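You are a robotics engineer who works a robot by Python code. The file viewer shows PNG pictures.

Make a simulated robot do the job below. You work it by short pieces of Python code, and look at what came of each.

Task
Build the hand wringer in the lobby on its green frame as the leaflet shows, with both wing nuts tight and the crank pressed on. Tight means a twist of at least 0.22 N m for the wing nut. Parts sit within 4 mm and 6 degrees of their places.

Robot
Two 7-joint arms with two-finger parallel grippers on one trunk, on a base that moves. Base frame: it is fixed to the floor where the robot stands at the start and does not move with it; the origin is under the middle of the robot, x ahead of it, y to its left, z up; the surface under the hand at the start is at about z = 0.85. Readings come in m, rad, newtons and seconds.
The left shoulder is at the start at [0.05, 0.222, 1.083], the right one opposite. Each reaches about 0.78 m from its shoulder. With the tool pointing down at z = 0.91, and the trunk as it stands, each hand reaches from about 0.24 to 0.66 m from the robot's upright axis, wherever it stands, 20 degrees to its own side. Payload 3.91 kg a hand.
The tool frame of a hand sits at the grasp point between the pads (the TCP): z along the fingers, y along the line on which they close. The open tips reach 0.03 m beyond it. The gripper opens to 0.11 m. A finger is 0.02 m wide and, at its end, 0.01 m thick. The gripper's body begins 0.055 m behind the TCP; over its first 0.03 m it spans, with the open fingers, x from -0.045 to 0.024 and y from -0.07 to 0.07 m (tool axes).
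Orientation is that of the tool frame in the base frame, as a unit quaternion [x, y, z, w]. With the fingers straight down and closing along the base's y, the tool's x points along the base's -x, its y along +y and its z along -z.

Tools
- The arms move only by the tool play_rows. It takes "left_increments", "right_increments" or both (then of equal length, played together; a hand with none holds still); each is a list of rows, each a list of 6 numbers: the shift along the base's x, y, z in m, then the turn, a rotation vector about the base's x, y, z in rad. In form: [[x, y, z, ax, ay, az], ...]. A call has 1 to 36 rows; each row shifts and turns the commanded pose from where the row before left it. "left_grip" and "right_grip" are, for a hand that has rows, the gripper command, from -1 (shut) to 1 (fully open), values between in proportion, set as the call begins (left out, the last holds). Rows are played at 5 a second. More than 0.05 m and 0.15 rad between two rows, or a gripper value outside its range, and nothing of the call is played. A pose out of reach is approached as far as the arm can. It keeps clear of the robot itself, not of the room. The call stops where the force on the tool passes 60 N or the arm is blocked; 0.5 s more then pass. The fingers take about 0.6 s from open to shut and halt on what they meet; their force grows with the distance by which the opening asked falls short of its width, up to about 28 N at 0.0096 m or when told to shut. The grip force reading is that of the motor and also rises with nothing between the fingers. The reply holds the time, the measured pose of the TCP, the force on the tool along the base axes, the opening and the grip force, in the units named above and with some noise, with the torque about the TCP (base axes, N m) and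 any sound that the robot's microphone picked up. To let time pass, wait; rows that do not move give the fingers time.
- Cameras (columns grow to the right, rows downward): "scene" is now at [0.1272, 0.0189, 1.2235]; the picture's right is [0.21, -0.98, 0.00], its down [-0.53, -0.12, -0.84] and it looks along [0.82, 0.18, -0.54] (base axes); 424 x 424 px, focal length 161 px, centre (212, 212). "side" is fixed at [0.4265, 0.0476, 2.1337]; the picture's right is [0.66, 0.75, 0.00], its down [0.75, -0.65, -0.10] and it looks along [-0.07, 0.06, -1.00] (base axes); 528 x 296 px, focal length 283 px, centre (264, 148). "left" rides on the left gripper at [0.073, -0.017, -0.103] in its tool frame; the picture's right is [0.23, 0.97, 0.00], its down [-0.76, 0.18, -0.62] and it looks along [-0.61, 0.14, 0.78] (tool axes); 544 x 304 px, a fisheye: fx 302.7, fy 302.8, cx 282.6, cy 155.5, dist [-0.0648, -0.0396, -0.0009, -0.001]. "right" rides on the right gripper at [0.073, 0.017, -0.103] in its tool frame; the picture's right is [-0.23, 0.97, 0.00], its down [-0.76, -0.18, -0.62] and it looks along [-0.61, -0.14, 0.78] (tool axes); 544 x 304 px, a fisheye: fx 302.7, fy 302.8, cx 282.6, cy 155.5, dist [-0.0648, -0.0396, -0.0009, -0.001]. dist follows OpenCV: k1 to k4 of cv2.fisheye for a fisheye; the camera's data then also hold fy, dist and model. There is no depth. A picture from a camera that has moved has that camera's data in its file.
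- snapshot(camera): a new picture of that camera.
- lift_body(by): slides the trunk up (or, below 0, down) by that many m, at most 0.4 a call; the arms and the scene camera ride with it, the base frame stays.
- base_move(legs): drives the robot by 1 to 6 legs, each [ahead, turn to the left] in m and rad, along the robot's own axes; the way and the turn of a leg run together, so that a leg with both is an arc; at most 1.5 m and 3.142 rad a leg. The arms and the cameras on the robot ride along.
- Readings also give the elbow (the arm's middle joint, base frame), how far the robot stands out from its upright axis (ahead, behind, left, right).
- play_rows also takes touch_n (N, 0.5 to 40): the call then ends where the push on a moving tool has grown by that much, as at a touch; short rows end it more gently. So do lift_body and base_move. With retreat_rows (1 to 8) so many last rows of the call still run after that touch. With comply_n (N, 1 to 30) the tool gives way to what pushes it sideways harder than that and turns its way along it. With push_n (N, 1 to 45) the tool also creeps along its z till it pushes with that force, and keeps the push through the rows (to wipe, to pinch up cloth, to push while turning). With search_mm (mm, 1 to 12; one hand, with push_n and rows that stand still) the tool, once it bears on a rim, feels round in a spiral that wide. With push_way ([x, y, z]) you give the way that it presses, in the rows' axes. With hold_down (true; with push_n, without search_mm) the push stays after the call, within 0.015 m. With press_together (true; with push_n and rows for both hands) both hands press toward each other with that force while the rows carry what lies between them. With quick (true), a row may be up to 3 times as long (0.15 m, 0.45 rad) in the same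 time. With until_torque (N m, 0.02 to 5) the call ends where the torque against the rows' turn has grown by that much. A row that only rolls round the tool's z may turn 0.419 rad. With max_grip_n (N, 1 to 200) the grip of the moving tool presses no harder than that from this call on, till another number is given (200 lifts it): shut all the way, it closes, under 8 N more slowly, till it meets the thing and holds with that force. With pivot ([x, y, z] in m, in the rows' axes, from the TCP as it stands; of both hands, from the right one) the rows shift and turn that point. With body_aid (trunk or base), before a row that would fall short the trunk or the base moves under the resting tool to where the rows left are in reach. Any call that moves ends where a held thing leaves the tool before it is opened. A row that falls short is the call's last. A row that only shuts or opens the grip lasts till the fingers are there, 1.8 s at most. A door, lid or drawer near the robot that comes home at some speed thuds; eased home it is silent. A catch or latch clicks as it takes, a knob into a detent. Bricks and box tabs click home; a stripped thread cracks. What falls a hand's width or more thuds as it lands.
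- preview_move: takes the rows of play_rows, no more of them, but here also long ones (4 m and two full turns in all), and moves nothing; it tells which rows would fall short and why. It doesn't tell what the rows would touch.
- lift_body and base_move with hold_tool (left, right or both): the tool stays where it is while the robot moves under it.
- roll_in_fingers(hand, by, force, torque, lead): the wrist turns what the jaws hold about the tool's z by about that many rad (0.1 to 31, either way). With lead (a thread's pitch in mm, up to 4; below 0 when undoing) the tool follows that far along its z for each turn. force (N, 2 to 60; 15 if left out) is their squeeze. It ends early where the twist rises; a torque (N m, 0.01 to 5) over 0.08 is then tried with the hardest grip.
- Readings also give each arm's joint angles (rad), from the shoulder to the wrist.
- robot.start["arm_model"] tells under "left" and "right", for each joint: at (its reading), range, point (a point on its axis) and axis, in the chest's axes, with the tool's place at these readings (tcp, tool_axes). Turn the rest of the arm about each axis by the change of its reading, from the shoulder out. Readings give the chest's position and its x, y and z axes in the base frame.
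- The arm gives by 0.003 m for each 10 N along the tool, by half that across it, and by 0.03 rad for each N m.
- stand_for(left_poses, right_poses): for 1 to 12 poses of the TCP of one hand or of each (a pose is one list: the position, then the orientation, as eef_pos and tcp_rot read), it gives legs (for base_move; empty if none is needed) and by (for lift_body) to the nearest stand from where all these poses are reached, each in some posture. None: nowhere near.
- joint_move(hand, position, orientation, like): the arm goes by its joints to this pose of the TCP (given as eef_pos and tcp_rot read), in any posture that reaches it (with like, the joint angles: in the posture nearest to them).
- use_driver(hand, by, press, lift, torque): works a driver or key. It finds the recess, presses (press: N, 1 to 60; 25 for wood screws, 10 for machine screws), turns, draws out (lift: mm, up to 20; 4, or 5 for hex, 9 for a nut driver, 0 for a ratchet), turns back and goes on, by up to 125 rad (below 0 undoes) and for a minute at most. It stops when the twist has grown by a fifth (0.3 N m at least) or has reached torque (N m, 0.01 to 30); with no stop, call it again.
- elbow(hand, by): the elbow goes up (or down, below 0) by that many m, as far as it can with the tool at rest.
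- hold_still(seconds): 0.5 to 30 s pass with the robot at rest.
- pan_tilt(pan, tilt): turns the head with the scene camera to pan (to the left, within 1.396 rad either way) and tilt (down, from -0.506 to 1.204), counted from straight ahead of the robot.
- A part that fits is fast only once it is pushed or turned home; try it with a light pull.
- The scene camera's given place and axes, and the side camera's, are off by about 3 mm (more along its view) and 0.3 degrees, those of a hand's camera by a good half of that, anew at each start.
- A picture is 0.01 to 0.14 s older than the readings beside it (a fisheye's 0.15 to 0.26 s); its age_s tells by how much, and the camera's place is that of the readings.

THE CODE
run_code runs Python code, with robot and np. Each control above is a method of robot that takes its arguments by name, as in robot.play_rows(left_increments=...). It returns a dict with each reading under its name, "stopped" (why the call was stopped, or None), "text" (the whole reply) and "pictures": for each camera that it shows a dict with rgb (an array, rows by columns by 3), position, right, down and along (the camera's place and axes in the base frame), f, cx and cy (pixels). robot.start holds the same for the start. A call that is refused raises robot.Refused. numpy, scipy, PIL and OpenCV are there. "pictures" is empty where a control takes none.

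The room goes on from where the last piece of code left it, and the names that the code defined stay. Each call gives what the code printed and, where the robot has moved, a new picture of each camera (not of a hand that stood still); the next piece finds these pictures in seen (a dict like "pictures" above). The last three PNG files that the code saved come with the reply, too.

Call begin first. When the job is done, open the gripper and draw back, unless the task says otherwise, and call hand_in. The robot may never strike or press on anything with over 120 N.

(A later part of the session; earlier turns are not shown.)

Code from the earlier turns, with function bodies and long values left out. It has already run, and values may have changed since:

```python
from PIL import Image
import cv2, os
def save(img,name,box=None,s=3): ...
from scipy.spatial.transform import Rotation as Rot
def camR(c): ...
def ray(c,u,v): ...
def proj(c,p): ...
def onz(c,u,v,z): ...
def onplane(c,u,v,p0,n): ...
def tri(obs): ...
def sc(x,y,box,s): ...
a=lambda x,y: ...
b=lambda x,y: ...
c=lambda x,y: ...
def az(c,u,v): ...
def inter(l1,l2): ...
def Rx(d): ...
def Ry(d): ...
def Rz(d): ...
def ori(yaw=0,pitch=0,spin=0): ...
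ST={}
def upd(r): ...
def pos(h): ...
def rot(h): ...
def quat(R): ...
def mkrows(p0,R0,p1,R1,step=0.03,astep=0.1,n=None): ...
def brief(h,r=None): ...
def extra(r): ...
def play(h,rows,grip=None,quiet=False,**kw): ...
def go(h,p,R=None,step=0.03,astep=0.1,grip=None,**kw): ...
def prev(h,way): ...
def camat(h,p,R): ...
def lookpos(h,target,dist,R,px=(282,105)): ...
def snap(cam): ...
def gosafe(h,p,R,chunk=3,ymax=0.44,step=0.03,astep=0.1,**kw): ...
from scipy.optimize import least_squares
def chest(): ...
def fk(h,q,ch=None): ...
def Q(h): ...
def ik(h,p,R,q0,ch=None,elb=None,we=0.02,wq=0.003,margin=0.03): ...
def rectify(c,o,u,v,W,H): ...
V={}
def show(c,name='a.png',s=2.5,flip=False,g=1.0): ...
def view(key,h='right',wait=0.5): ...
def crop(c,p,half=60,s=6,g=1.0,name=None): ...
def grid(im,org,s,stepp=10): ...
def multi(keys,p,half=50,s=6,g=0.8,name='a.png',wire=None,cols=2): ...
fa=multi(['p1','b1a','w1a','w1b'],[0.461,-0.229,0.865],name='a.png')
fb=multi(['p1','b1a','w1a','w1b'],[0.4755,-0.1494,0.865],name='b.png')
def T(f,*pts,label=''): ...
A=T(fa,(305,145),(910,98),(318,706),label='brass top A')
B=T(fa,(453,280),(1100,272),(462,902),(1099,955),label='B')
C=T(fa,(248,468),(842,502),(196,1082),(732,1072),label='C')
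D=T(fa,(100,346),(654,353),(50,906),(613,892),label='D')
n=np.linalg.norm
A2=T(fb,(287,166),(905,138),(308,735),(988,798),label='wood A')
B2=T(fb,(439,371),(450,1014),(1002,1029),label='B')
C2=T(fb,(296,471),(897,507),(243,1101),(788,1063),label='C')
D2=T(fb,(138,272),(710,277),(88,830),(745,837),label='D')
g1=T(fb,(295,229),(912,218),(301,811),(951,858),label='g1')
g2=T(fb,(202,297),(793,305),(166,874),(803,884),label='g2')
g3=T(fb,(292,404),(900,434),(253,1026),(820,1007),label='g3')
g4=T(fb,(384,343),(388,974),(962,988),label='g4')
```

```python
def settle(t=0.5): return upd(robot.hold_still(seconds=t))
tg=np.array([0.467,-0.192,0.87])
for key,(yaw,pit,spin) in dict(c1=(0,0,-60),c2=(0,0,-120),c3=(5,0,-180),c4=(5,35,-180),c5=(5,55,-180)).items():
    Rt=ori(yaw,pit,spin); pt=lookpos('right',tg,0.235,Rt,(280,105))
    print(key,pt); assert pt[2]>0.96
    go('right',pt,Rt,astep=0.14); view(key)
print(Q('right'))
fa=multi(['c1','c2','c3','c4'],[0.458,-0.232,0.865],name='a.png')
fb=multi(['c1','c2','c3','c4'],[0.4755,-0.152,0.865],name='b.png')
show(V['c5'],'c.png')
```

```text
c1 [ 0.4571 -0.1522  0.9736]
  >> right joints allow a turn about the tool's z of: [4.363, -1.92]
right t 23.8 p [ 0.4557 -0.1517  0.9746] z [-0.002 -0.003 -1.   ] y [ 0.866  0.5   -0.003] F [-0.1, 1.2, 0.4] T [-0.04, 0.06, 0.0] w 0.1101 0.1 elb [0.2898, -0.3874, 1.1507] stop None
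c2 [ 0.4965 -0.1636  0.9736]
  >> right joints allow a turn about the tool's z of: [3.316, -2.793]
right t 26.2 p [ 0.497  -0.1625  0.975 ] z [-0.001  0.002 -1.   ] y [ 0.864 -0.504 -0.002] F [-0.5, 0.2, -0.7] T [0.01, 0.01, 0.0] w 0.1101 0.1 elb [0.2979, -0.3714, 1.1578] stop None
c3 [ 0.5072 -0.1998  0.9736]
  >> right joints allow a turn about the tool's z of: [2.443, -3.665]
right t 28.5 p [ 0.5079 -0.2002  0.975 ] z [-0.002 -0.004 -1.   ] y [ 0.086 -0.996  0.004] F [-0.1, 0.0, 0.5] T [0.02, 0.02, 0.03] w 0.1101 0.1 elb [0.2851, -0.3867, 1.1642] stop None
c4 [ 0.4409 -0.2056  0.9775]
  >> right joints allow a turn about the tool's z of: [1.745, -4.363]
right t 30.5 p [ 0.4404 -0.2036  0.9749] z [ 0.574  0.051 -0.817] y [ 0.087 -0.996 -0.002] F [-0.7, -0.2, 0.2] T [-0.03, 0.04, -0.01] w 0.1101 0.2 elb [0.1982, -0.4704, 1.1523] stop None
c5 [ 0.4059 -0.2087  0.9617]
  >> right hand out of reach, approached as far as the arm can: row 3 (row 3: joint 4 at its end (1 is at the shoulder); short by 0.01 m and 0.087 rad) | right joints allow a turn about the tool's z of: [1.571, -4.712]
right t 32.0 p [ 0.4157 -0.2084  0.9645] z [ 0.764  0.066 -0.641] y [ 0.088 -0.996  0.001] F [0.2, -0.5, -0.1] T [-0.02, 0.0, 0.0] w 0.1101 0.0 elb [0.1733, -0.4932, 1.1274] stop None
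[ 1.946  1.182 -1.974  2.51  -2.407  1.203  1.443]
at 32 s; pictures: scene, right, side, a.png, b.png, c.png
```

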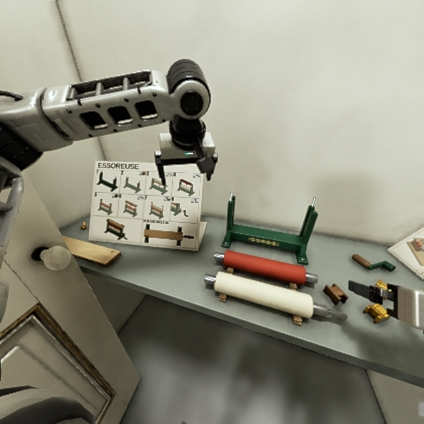

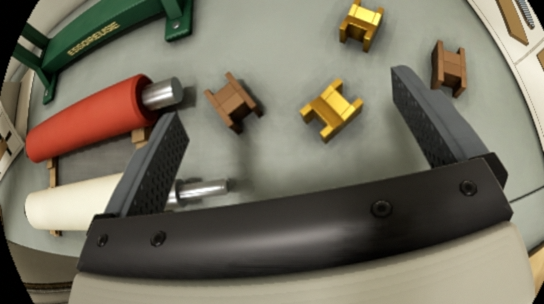

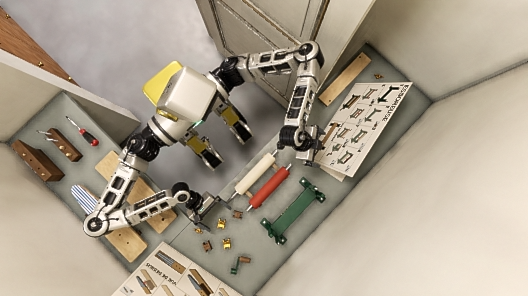

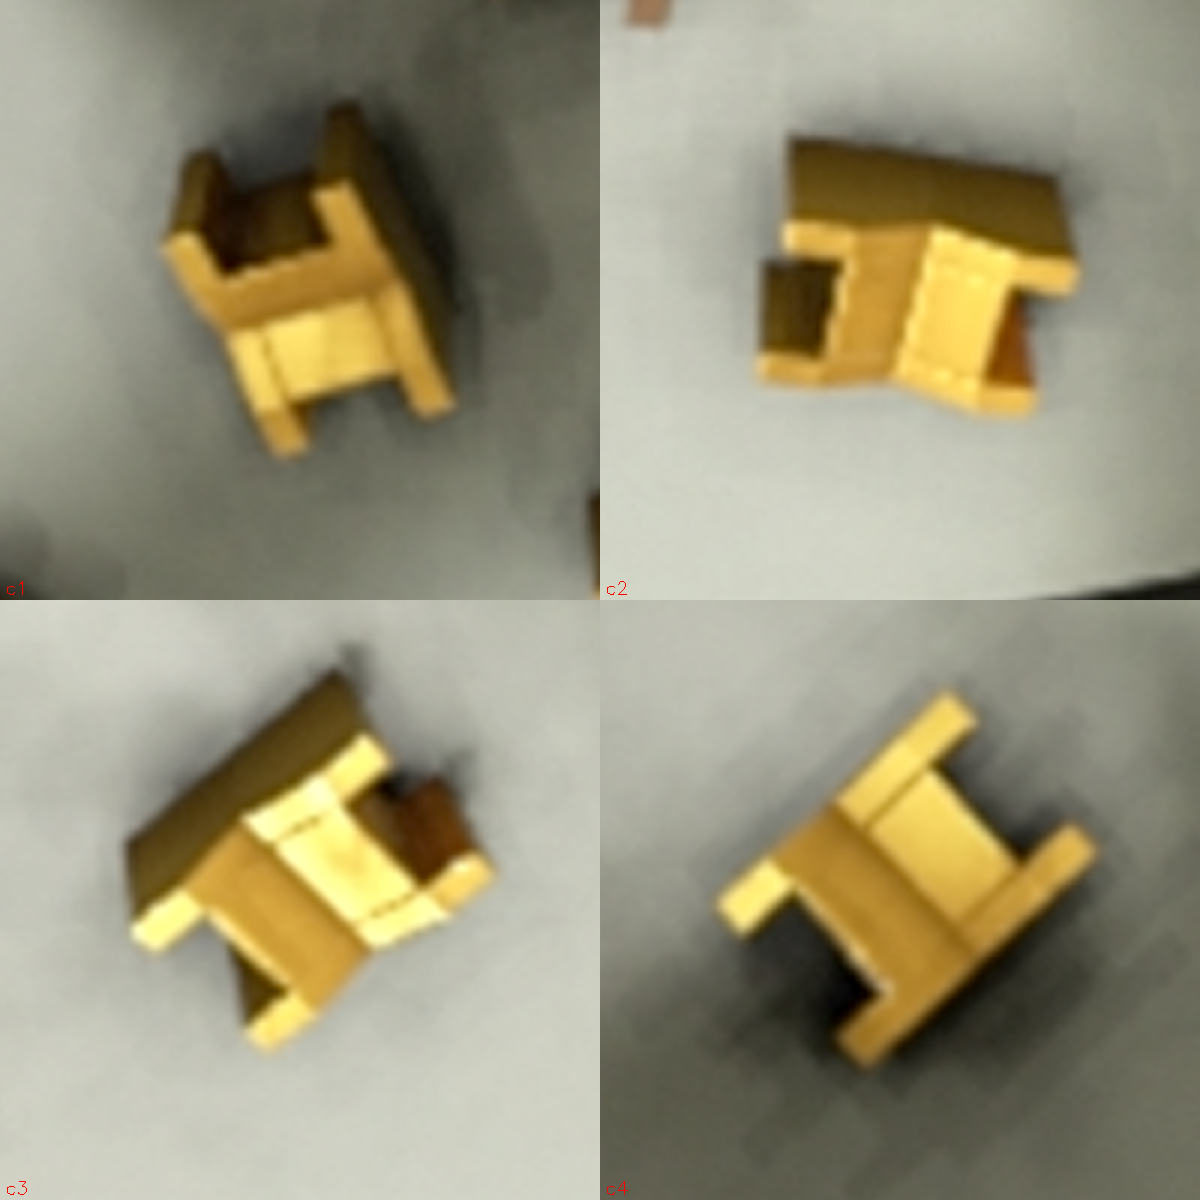

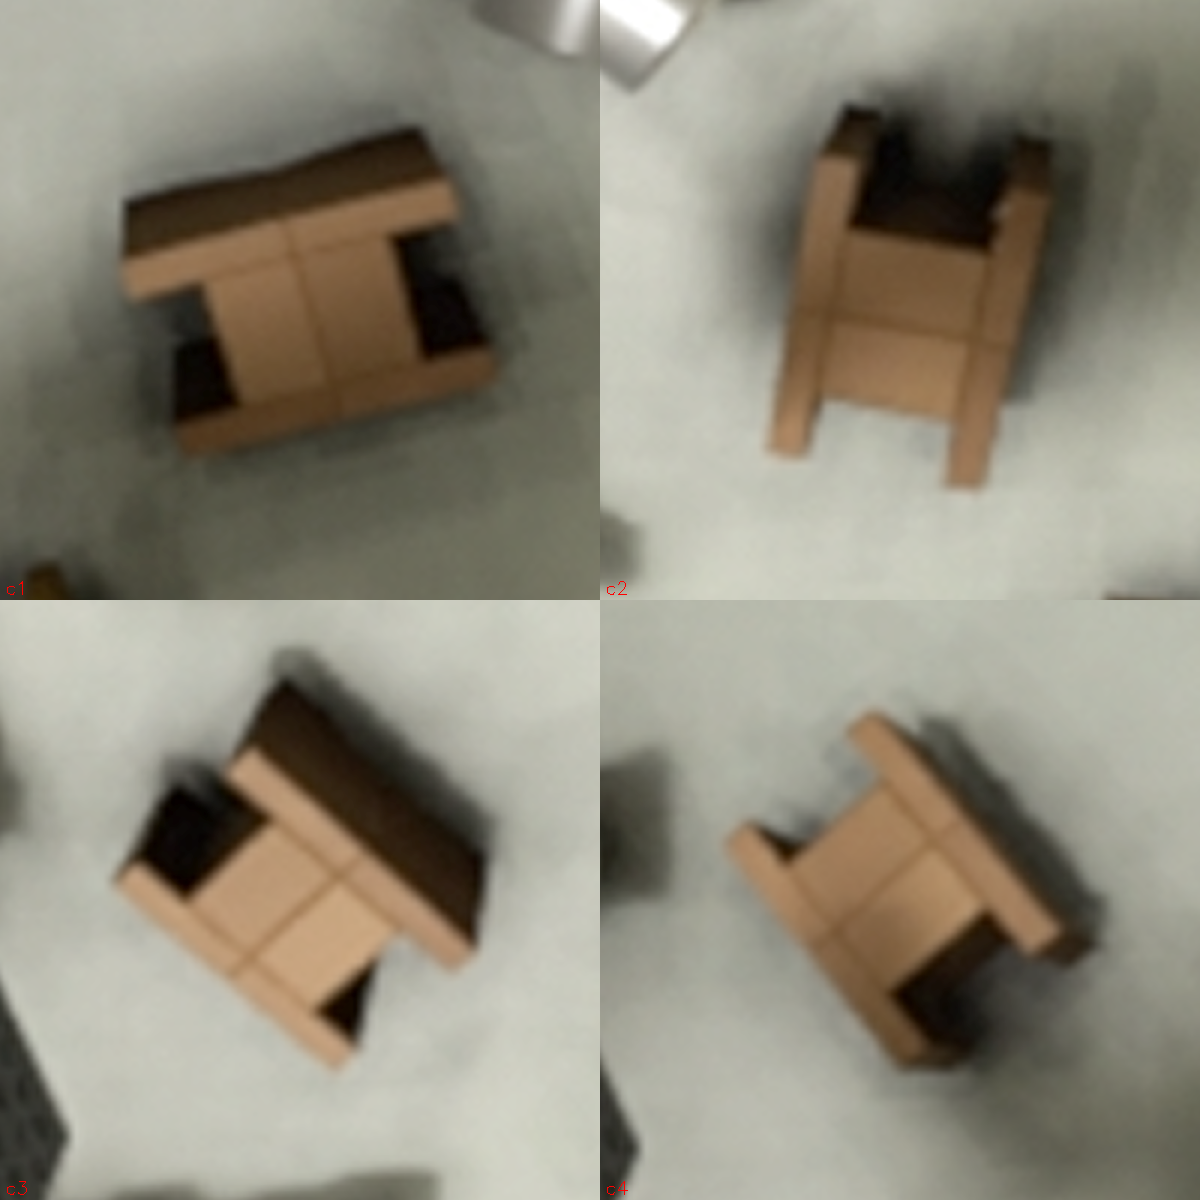

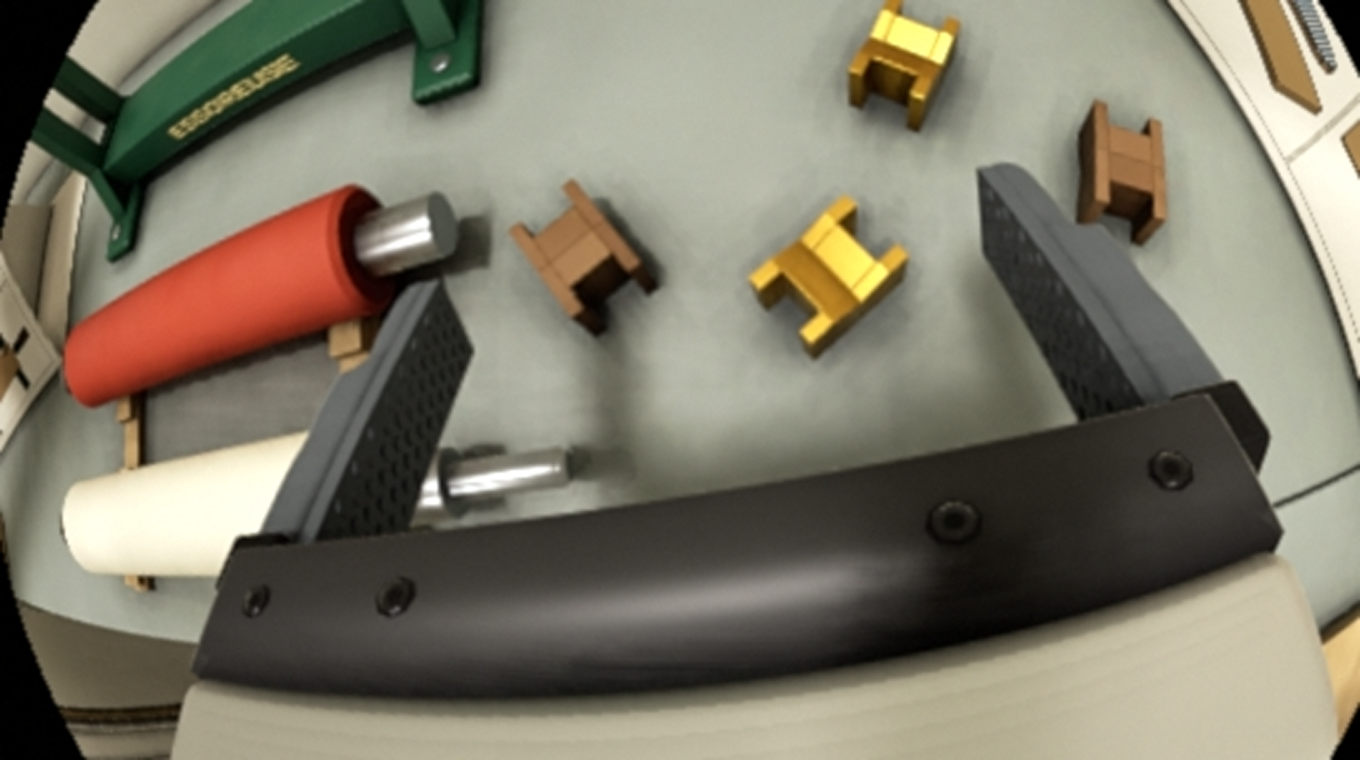

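```python
fa1=multi(['p1','b1a','w1a','w1b'],[0.461,-0.229,0.865],name='/tmp/x.png'); fb1=multi(['p1','b1a','w1a','w1b'],[0.4755,-0.1494,0.865],name='/tmp/x.png')
br_pts=np.array([[0.434,-0.225,0.872],[0.4579,-0.208,0.871],[0.483,-0.2407,0.871],[0.4594,-0.2576,0.872],[0.4441,-0.2284,0.872],[0.4584,-0.2181,0.871],[0.4719,-0.2369,0.8717],[0.4587,-0.2471,0.8715]])
wd_pts=np.array([[0.4514,-0.1523,0.8713],[0.4847,-0.1303,0.8722],[0.5002,-0.1523,0.8718],[0.466,-0.1748,0.8717],[0.4608,-0.1517,0.8719],[0.4704,-0.1656,0.872],[0.4898,-0.1526,0.871],[0.4802,-0.1387,0.8714]])
PT=np.vstack([br_pts,wd_pts]); OBS=[]
def add(f,pts,lo):
    for x in pts:
        c,u,v=f(*x); d=np.linalg.norm(proj(c,PT[lo:lo+8])-[u,v],axis=1); OBS.append((c,u,v,lo+d.argmin()))
add(fa1,[(305,145),(910,98),(318,706),(453,280),(1100,272),(462,902),(1099,955),(248,468),(842,502),(196,1082),(732,1072),(100,346),(654,353),(50,906),(613,892),(290,210),(889,187),(282,788),(940,821),(378,293),(1006,291),(373,906),(1003,942),(260,400),(857,422),(218,1005),(787,1010),(172,328),(742,332),(134,898),(718,898)],0)
add(fb1,[(287,166),(905,138),(308,735),(988,798),(439,371),(450,1014),(1002,1029),(296,471),(897,507),(243,1101),(788,1063),(138,272),(710,277),(88,830),(745,837),(295,229),(912,218),(301,811),(951,858),(202,297),(793,305),(166,874),(803,884),(292,404),(900,434),(253,1026),(820,1007),(384,343),(388,974),(962,988)],8)
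add(fa,[(165,238),(350,183),(456,406),(277,461),(225,280),(330,247),(398,373),(293,405),(785,222),(1080,262),(1036,414),(757,379),(365,733),(497,875),(264,1054),(132,932),(343,799),(420,885),(289,996),(205,913),(950,689),(1098,851),(866,1070),(716,905),(933,770),(1018,868),(891,993),(793,892)],0)
add(fb,[(120,264),(447,177),(498,378),(187,457),(202,286),(390,239),(423,358),(240,405),(820,154),(1052,192),(984,489),(768,451),(851,232),(992,253),(953,418),(820,399),(252,747),(477,950),(340,1071),(114,879),(270,819),(398,932),(316,1008),(189,899),(874,711),(1060,935),(905,1068),(724,844),(882,782),(989,913),(891,991),(790,866)],8)
def corr(c,x):
    c=dict(c); M=camR(c); c['position']=c['position']+M@x[:3]; M2=M@cv2.Rodrigues(np.array(x[3:6],float))[0]; c['right'],c['down'],c['along']=M2.T; return c
def resid(x):
    pts=x[6:].reshape(-1,3); cc={}; out=[]
    for c,u,v,i in OBS:
        if id(c) not in cc: cc[id(c)]=proj(corr(c,x[:6]),pts)
        out+=list(cc[id(c)][i]-[u,v])
    return np.r_[out,x[:3]/0.003*0.5,x[3:6]/0.004*0.5]
s=least_squares(resid,np.r_[np.zeros(6),PT.ravel()],loss='soft_l1',x_scale=0.001)
print(s.x[:6],np.std(resid(s.x)[:-6])); print(s.x[6:].reshape(-1,3))
e=resid(s.x)[:-6].reshape(-1,2)
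for k,c in V.items():
    ii=[j for j,o in enumerate(OBS) if o[0] is c]
    if ii: print(k,len(ii),e[ii].mean(0),e[ii].std(0))
```

```text
[ 0.0002 -0.0005  0.0038 -0.0029 -0.0015  0.0028] 0.6796301913784603
[[ 0.4363 -0.2241  0.8705]
 [ 0.4585 -0.2077  0.8716]
 [ 0.4831 -0.2399  0.8714]
 [ 0.461  -0.2567  0.8714]
 [ 0.4459 -0.2279  0.871 ]
 [ 0.4594 -0.2177  0.8712]
 [ 0.4736 -0.2366  0.8703]
 [ 0.4603 -0.2463  0.8707]
 [ 0.4521 -0.1533  0.8729]
 [ 0.4851 -0.1311  0.873 ]
 [ 0.5002 -0.1533  0.8727]
 [ 0.467  -0.1753  0.8724]
 [ 0.4619 -0.1526  0.8729]
 [ 0.4712 -0.1662  0.8728]
 [ 0.49   -0.1536  0.8724]
 [ 0.4806 -0.1401  0.8732]]
p1 16 [ 0.0609 -0.2261] [0.2234 0.3696]
b1a 14 [-1.0553  0.1306] [0.2482 0.1953]
w1a 16 [0.0809 0.9559] [0.4602 0.3003]
w1b 15 [ 0.6839 -0.9426] [0.3154 0.424 ]
c1 16 [-0.1074  0.2236] [0.4346 0.3706]
c2 12 [ 0.2962 -0.9164] [0.4225 0.3428]
c3 16 [0.2061 0.8688] [0.2974 0.4431]
c4 16 [-0.2996 -0.3484] [0.422  0.3699]
at 32 s; pictures: x.png
```

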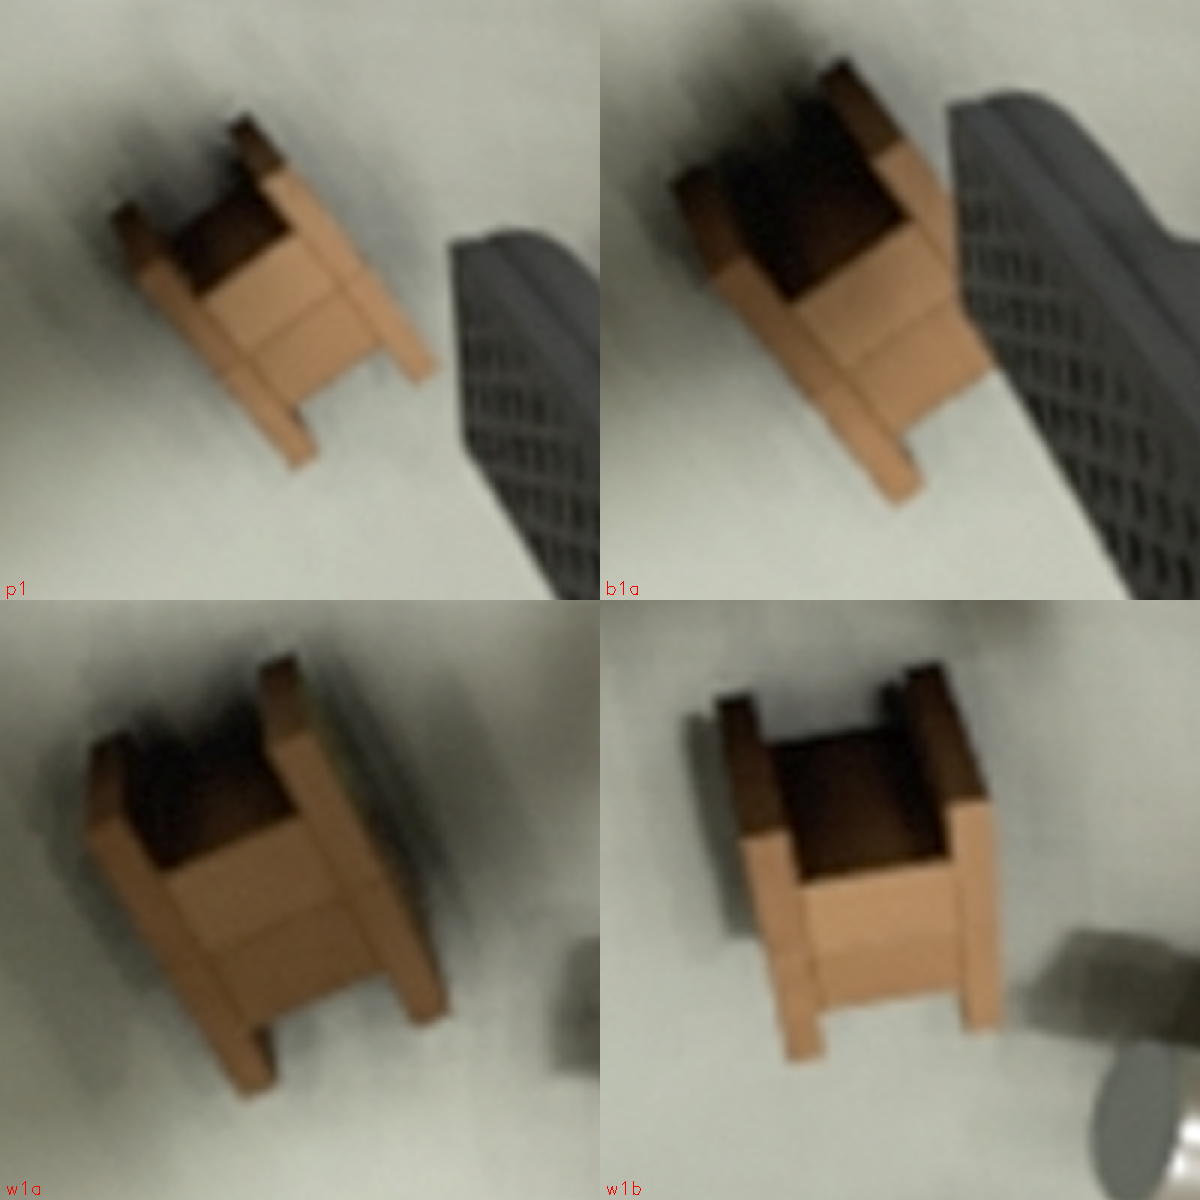

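```python
XC={'right':s.x[:6].copy(),'left':np.zeros(6)}
for k in list(V): V[k]=corr(V[k],XC['right'])
def snap(cam):
    c=robot.snapshot(camera=cam)['pictures'][cam]
    if cam in XC:
        c=corr(c,XC[cam]); c['tcp']=pos(cam); c['R']=rot(cam)
    return c
def view(key,h='right',wait=0.6):
    upd(robot.hold_still(seconds=wait)); V[key]=snap(h); return V[key]
BR1=s.x[6:].reshape(-1,3)[:8]; WD1=s.x[6:].reshape(-1,3)[8:]
go('right',[0.50,-0.15,1.09],ori(5,50,-180))
go('right',[0.575,-0.085,1.09],ori(5,50,-180)); view('fr1')
go('right',[0.62,-0.11,1.10],ori(5,25,-180)); view('fr2')
go('right',[0.56,-0.04,1.09],ori(-15,55,-180)); view('fr3')
show(V['fr1'],'a.png',g=.8);show(V['fr2'],'b.png',g=.8);show(V['fr3'],'c.png',g=.8)
```

```text
>> right joints allow a turn about the tool's z of: [1.745, -4.363]
right t 34.1 p [ 0.4992 -0.1467  1.0919] z [ 0.763  0.068 -0.643] y [ 0.091 -0.996  0.003] F [0.7, 0.0, 0.5] T [0.0, 0.01, 0.02] w 0.1101 0.1 elb [0.237, -0.4224, 1.203] stop None
  >> right joints allow a turn about the tool's z of: [1.92, -4.189]
right t 35.3 p [ 0.5735 -0.0864  1.0901] z [ 0.763  0.063 -0.643] y [ 0.078 -0.997 -0.006] F [0.0, 0.4, 0.4] T [0.0, 0.0, 0.0] w 0.1101 0.0 elb [0.289, -0.3518, 1.208] stop None
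  >> right joints allow a turn about the tool's z of: [2.443, -3.491]
right t 37.3 p [ 0.6213 -0.1112  1.0974] z [ 0.418  0.038 -0.907] y [ 0.09  -0.996 -0.001] F [-0.9, 1.0, 0.2] T [0.01, -0.06, 0.0] w 0.1101 0.1 elb [0.3172, -0.2836, 1.2015] stop None
  >> right joints allow a turn about the tool's z of: [1.92, -4.712]
right t 39.7 p [ 0.5591 -0.0384  1.0893] z [ 0.79  -0.212 -0.575] y [-0.256 -0.967  0.003] F [0.5, 0.6, 0.8] T [0.01, 0.0, -0.03] w 0.1101 0.1 elb [0.3002, -0.2625, 1.2412] stop None
at 40 s; pictures: scene, right, side, a.png, b.png, c.png
```

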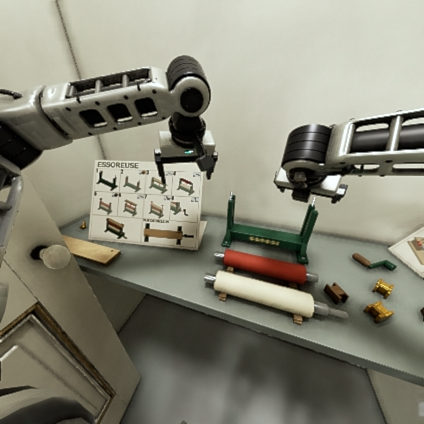

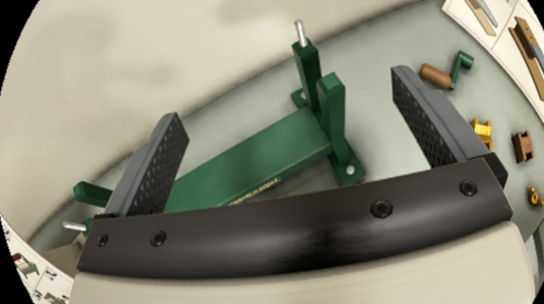

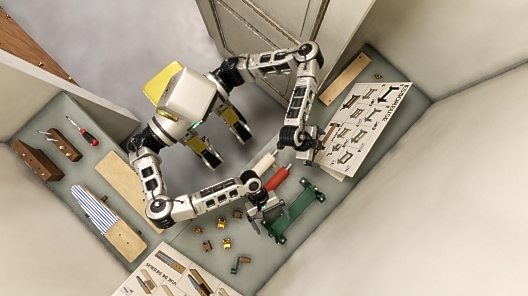

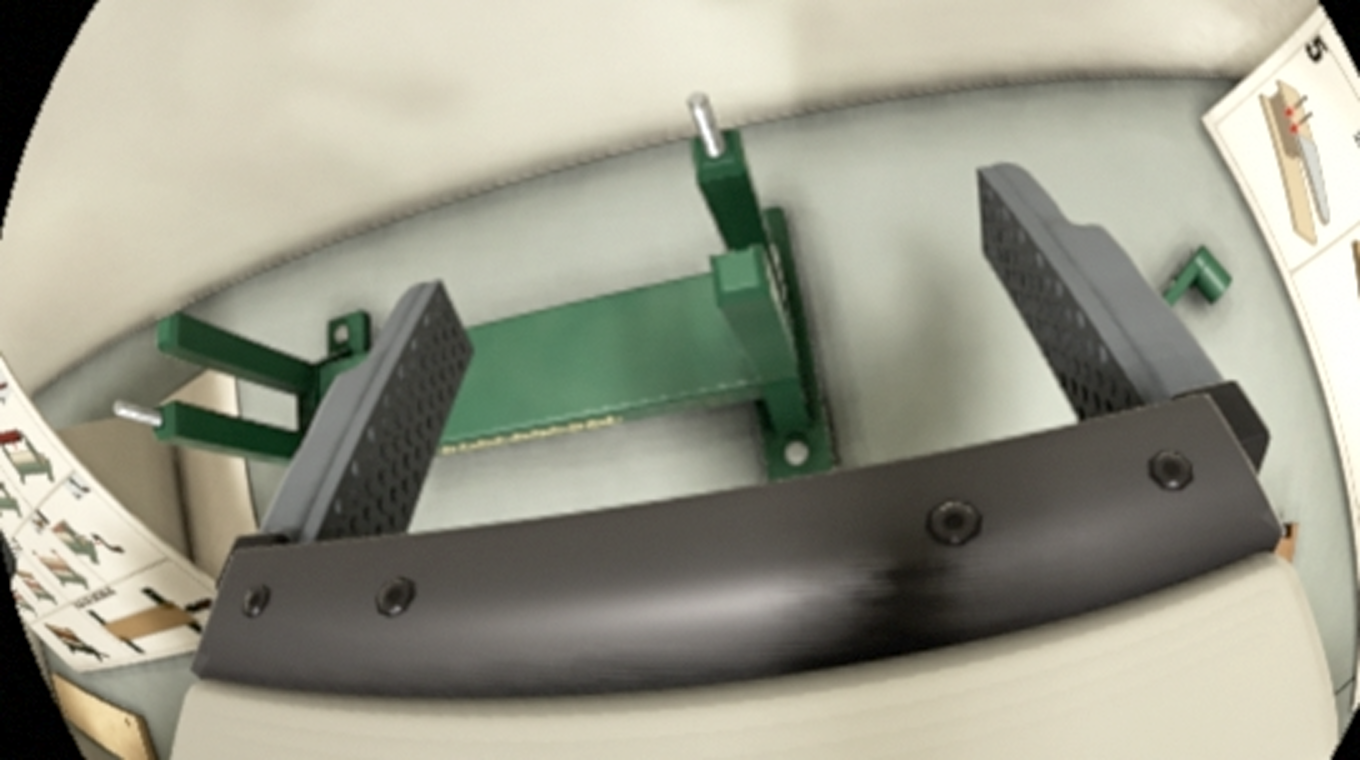

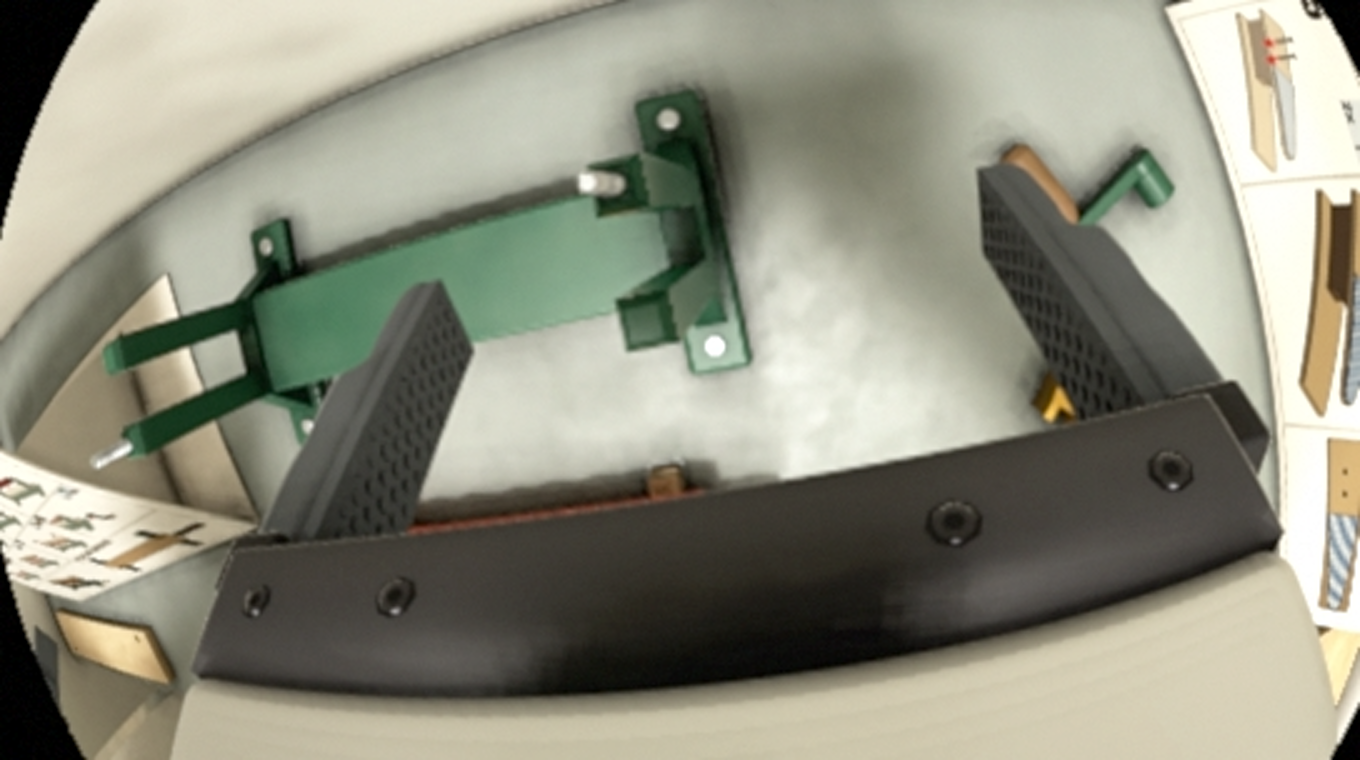

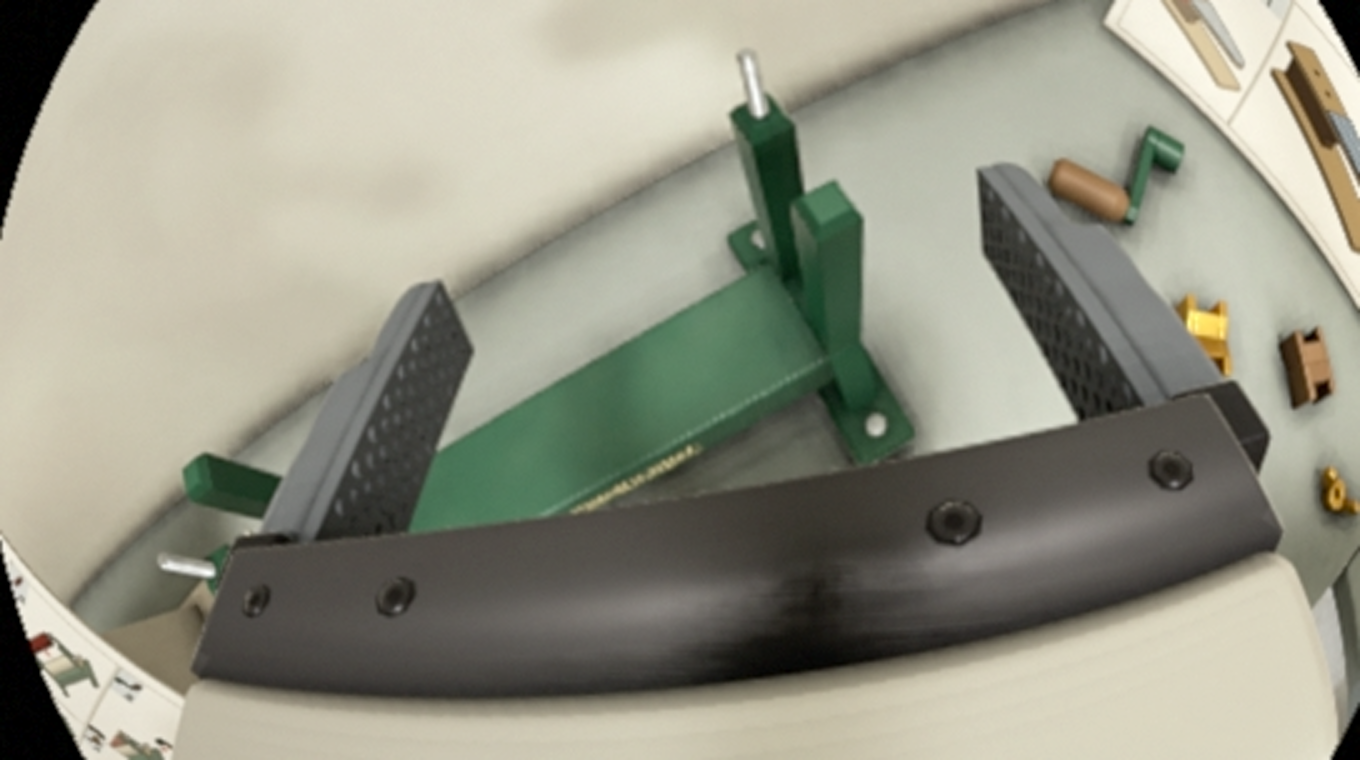

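```python
fa=multi(['fr1','fr2','fr3'],[0.625,-0.08,1.0],half=60,s=6,g=0.6,name='a.png')
fb=multi(['fr1','fr2','fr3'],[0.625,-0.08,0.88],half=70,s=5,g=0.6,name='b.png')
```

```text
at 40 s; pictures: a.png, b.png
```

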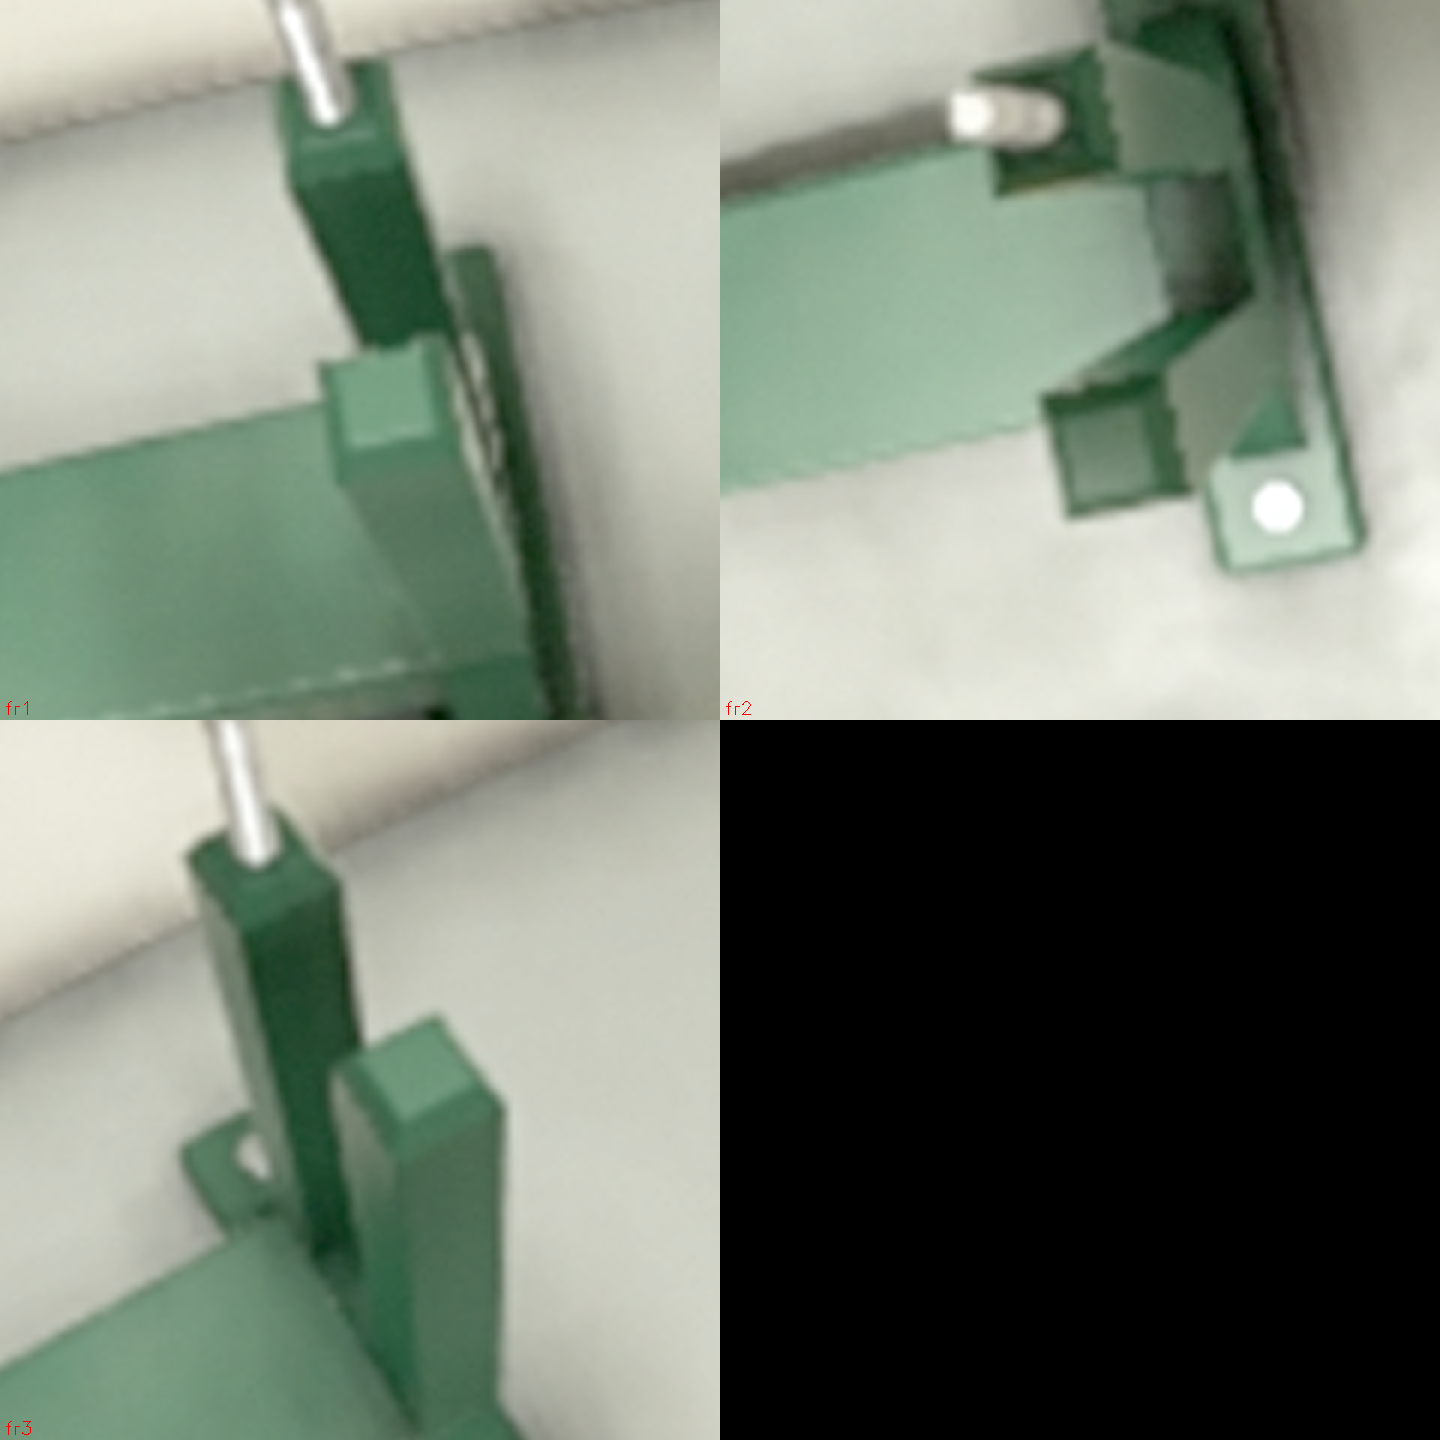

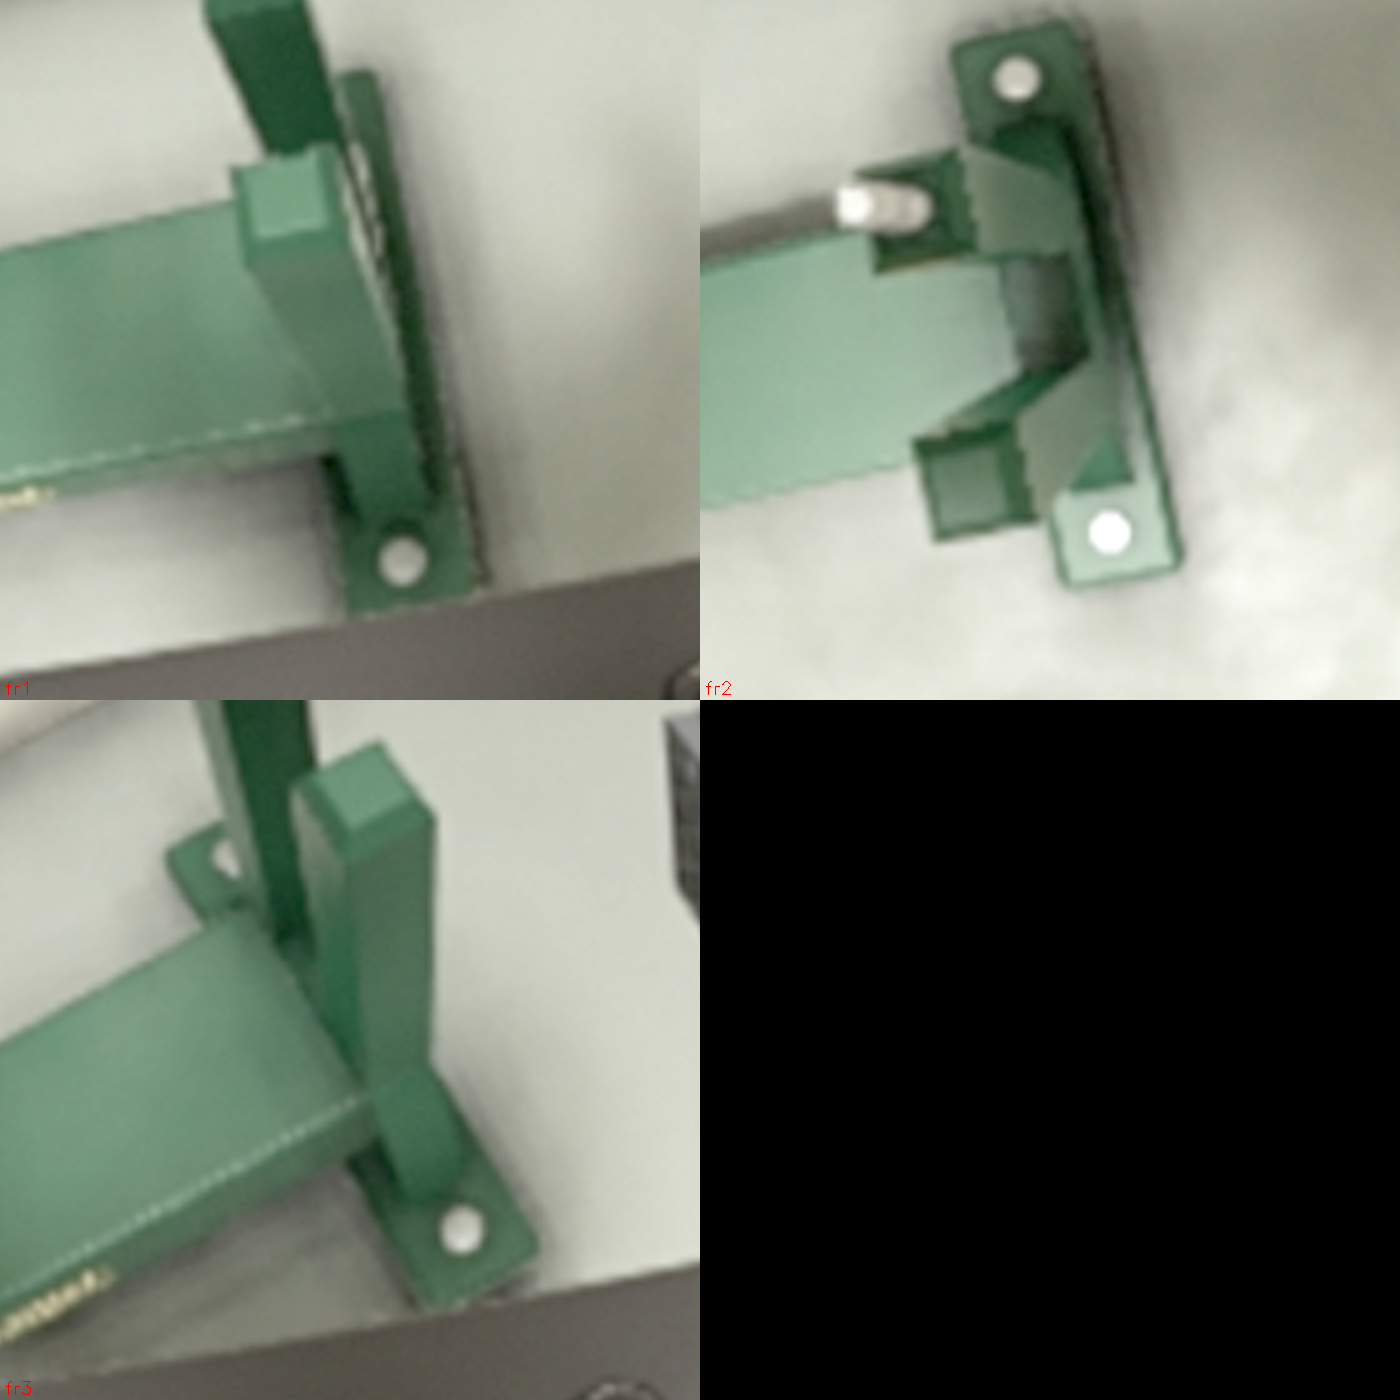

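```python
q1=T(fa,(338,480),(1066,519),(398,1161),label='front post FL')
q2=T(fa,(462,460),(1190,494),(507,1106),label='front post FR')
q3=T(fa,(318,364),(1041,398),(333,1076),label='front post BL')
q4=T(fa,(443,335),(1165,376),label='front post BR')
q5=T(fa,(292,185),(997,197),(246,932),label='rear post FL')
q6=T(fa,(408,163),(1119,170),(342,885),label='rear post FR')
q7=T(fa,(276,95),(973,76),(184,857),label='rear post BL')
T(fa,(349,446),(1082,492),(404,1123),label='top FL');T(fa,(437,431),(1153,480),(476,1085),label='top FR')
T(fb,(403,560),(1110,532),(462,1228),label='front screw')
T(fb,(1070,255),(314,932),label='seat rear right');T(fb,(1005,258),(276,946),label='seat rear left')
T(fb,(403,408),(1110,430),(430,1060),label='knee')
ff=lambda k:(lambda x,y:(V[k],(x+.5)/2.5-.5,(y+.5)/2.5-.5))
def TT(*o,label=''):
    p,e=tri([ff(k)(x,y) for k,x,y in o]); print(label,p,e); return p
sR=TT(('fr1',698,100),('fr2',587,182),('fr3',746,55),label='stud R tip')
sL=TT(('fr1',120,406),('fr2',95,463),('fr3',163,561),label='stud L tip')
TT(('fr1',342,333),('fr2',266,246),label='rear left screw')
print(n(q1-q2),n(q1-q3),n(q3-q5),n(q5-q6),n(q5-q7),(q3+q4+q5+q6)/4, np.degrees(np.arctan2(*((q5+q6-q1-q2)[1::-1]))))
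```

```text
front post FL [ 0.6073 -0.0773  1.0095] [[0.4, -0.8], [-0.1, 0.3], [-0.1, 0.5]]
front post FR [ 0.6084 -0.0923  1.0089] [[1.1, -1.2], [-0.3, 0.6], [-0.5, 0.8]]
front post BL [ 0.6223 -0.0758  1.0083] [[0.4, -0.4], [-0.5, 0.0], [0.1, 0.3]]
front post BR [ 0.6233 -0.0911  1.0091] [[0.6, 0.0], [-0.5, -0.0]]
rear post FL [ 0.6467 -0.0745  1.0094] [[0.4, -0.8], [0.2, 0.5], [-0.5, 0.5]]
rear post FR [ 0.6479 -0.0891  1.0088] [[0.5, -0.9], [-0.1, 0.4], [-0.3, 0.6]]
rear post BL [ 0.6618 -0.0729  1.0083] [[0.0, -1.8], [-0.2, 0.4], [0.5, 1.3]]
top FL [ 0.6107 -0.0797  1.0115] [[1.2, -0.9], [-0.7, 0.4], [-0.3, 0.6]]
top FR [ 0.6111 -0.0894  1.0124] [[0.2, -1.1], [0.6, 0.6], [-0.6, 0.7]]
front screw [ 0.5799 -0.0866  0.8646] [[0.2, -0.6], [-0.2, 0.1], [0.2, 0.4]]
seat rear right [ 0.6484 -0.086   0.8933] [[-2.8, -1.1], [2.9, 0.3]]
seat rear left [ 0.6485 -0.0745  0.8975] [[-0.9, -0.4], [0.9, 0.1]]
knee [ 0.6084 -0.0922  0.8994] [[0.9, -1.2], [-1.1, 0.1], [0.6, 0.9]]
stud R tip [ 0.6552 -0.0809  1.0416] [[0.1, -1.2], [0.2, 0.4], [-0.1, 0.8]]
stud L tip [0.5954 0.1628 1.0419] [[-0.9, -0.2], [0.2, -0.3], [0.7, 0.2]]
rear left screw [0.6715 0.173  0.8599] [[-0.1, -0.0], [0.0, -0.0]]
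0.0151182600052504 0.01509730612550157 0.024430807326396346 0.014692041119146182 0.01523618321252432 [ 0.635  -0.0826  1.0089] 4.337433791060905
at 40 s; pictures: none, as the robot has not moved
```

```python
def G(w): return float(np.clip(2*w/0.11-1,-1,1))
def perr(h,p,R): return np.array(p)-pos(h), Rot.from_matrix(R@rot(h).T).as_rotvec()
def goto(h,p,R=None,tol=0.0005,atol=0.004,it=3,grip=None,step=0.03,astep=0.12,**kw):
    R=rot(h) if R is None else R
    r=go(h,p,R,step,astep,grip,quiet=True,**kw)
    if r['stopped']: brief(h); return r
    for i in range(it):
        settle(); dp,dr=perr(h,p,R)
        if n(dp)<tol and n(dr)<atol: break
        if n(dp)>0.008 or n(dr)>0.05: print('BIG ERR',dp,dr); break
        r=play(h,[np.r_[dp,dr]],quiet=True)
        if r['stopped']: break
    else: settle()
    dp,dr=perr(h,p,R); print('err mm',(dp*1000).round(1),'deg',np.degrees(dr).round(2)); brief(h); return r
_extra=extra
def extra(r):
    ks=['t','left_eef_pos','left_tcp_rot','left_wrist_force','left_wrist_torque','left_gripper_width','left_gripper_force','left_joint angles','left_elbow','right_eef_pos','right_tcp_rot','right_wrist_force','right_wrist_torque','right_gripper_width','right_gripper_force','right_joint angles','right_elbow','trunk travel left (down, up)','robot x, y, heading','stands out','chest position','chest axes','head pan, tilt']
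    out=[l for l in r['text'].split('\n') if l.strip() and not any(l.startswith(k+':') for k in ks) and 'joints allow a turn' not in l]
    if out: print('  >>',' | '.join(out))
go('right',[0.54,-0.18,1.09],ori(5,0,-180),grip=-1,astep=0.14)
goto('right',[0.55,-0.18,0.90],ori(5,0,-180))
play('right',[[0,0,-0.002,0,0,0]]*15,touch_n=2)
settle(); brief('right')
play('right',[[0,0,0.02,0,0,0]]*3)
view('tips')
show(V['tips'],'a.png',g=.7)
```

```text
right t 42.4 p [ 0.5378 -0.1818  1.0915] z [-0.002  0.002 -1.   ] y [ 0.09  -0.996 -0.002] F [0.6, -0.3, 0.1] T [-0.01, 0.01, 0.0] w 0.0 19.6 elb [0.302, -0.3295, 1.2038] stop None
err mm [ 3.5 -1.5 -0.4] deg [-0.34 -0.13 -0.27]
right t 47.8 p [ 0.5465 -0.1785  0.9004] z [-0.002  0.006 -1.   ] y [ 0.092 -0.996 -0.006] F [-0.1, 0.8, 0.4] T [-0.03, 0.01, 0.01] w 0.0 19.2 elb [0.3163, -0.3489, 1.1223] stop None
  >> stopped in row 12 (right hand): the force on the tool changed by as much as was asked; the commanded pose now lies on the row's line, as far along as the tool got
right t 50.8 p [ 0.5464 -0.1789  0.8809] z [-0.004  0.006 -1.   ] y [ 0.092 -0.996 -0.006] F [-0.1, -0.2, 0.7] T [-0.02, 0.01, 0.02] w 0.0 19.7 elb [0.3187, -0.3491, 1.112] stop stopped in row 12 (right hand): the force on the tool changed by as much as was asked; the commanded pose now lies on the row's line, as far along as the tool got
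right t 51.3 p [ 0.5464 -0.1789  0.8809] z [-0.004  0.006 -1.   ] y [ 0.092 -0.996 -0.006] F [-0.2, 0.2, -0.2] T [-0.01, -0.06, -0.05] w 0.0 19.3 elb [0.3187, -0.3491, 1.112] stop None
right t 52.3 p [ 0.5455 -0.1794  0.9402] z [-0.002  0.006 -1.   ] y [ 0.092 -0.996 -0.006] F [-0.5, -0.5, -0.7] T [0.0, 0.0, 0.02] w 0.0 19.0 elb [0.3144, -0.3488, 1.1384] stop None
at 53 s; pictures: scene, right, side, a.png
```

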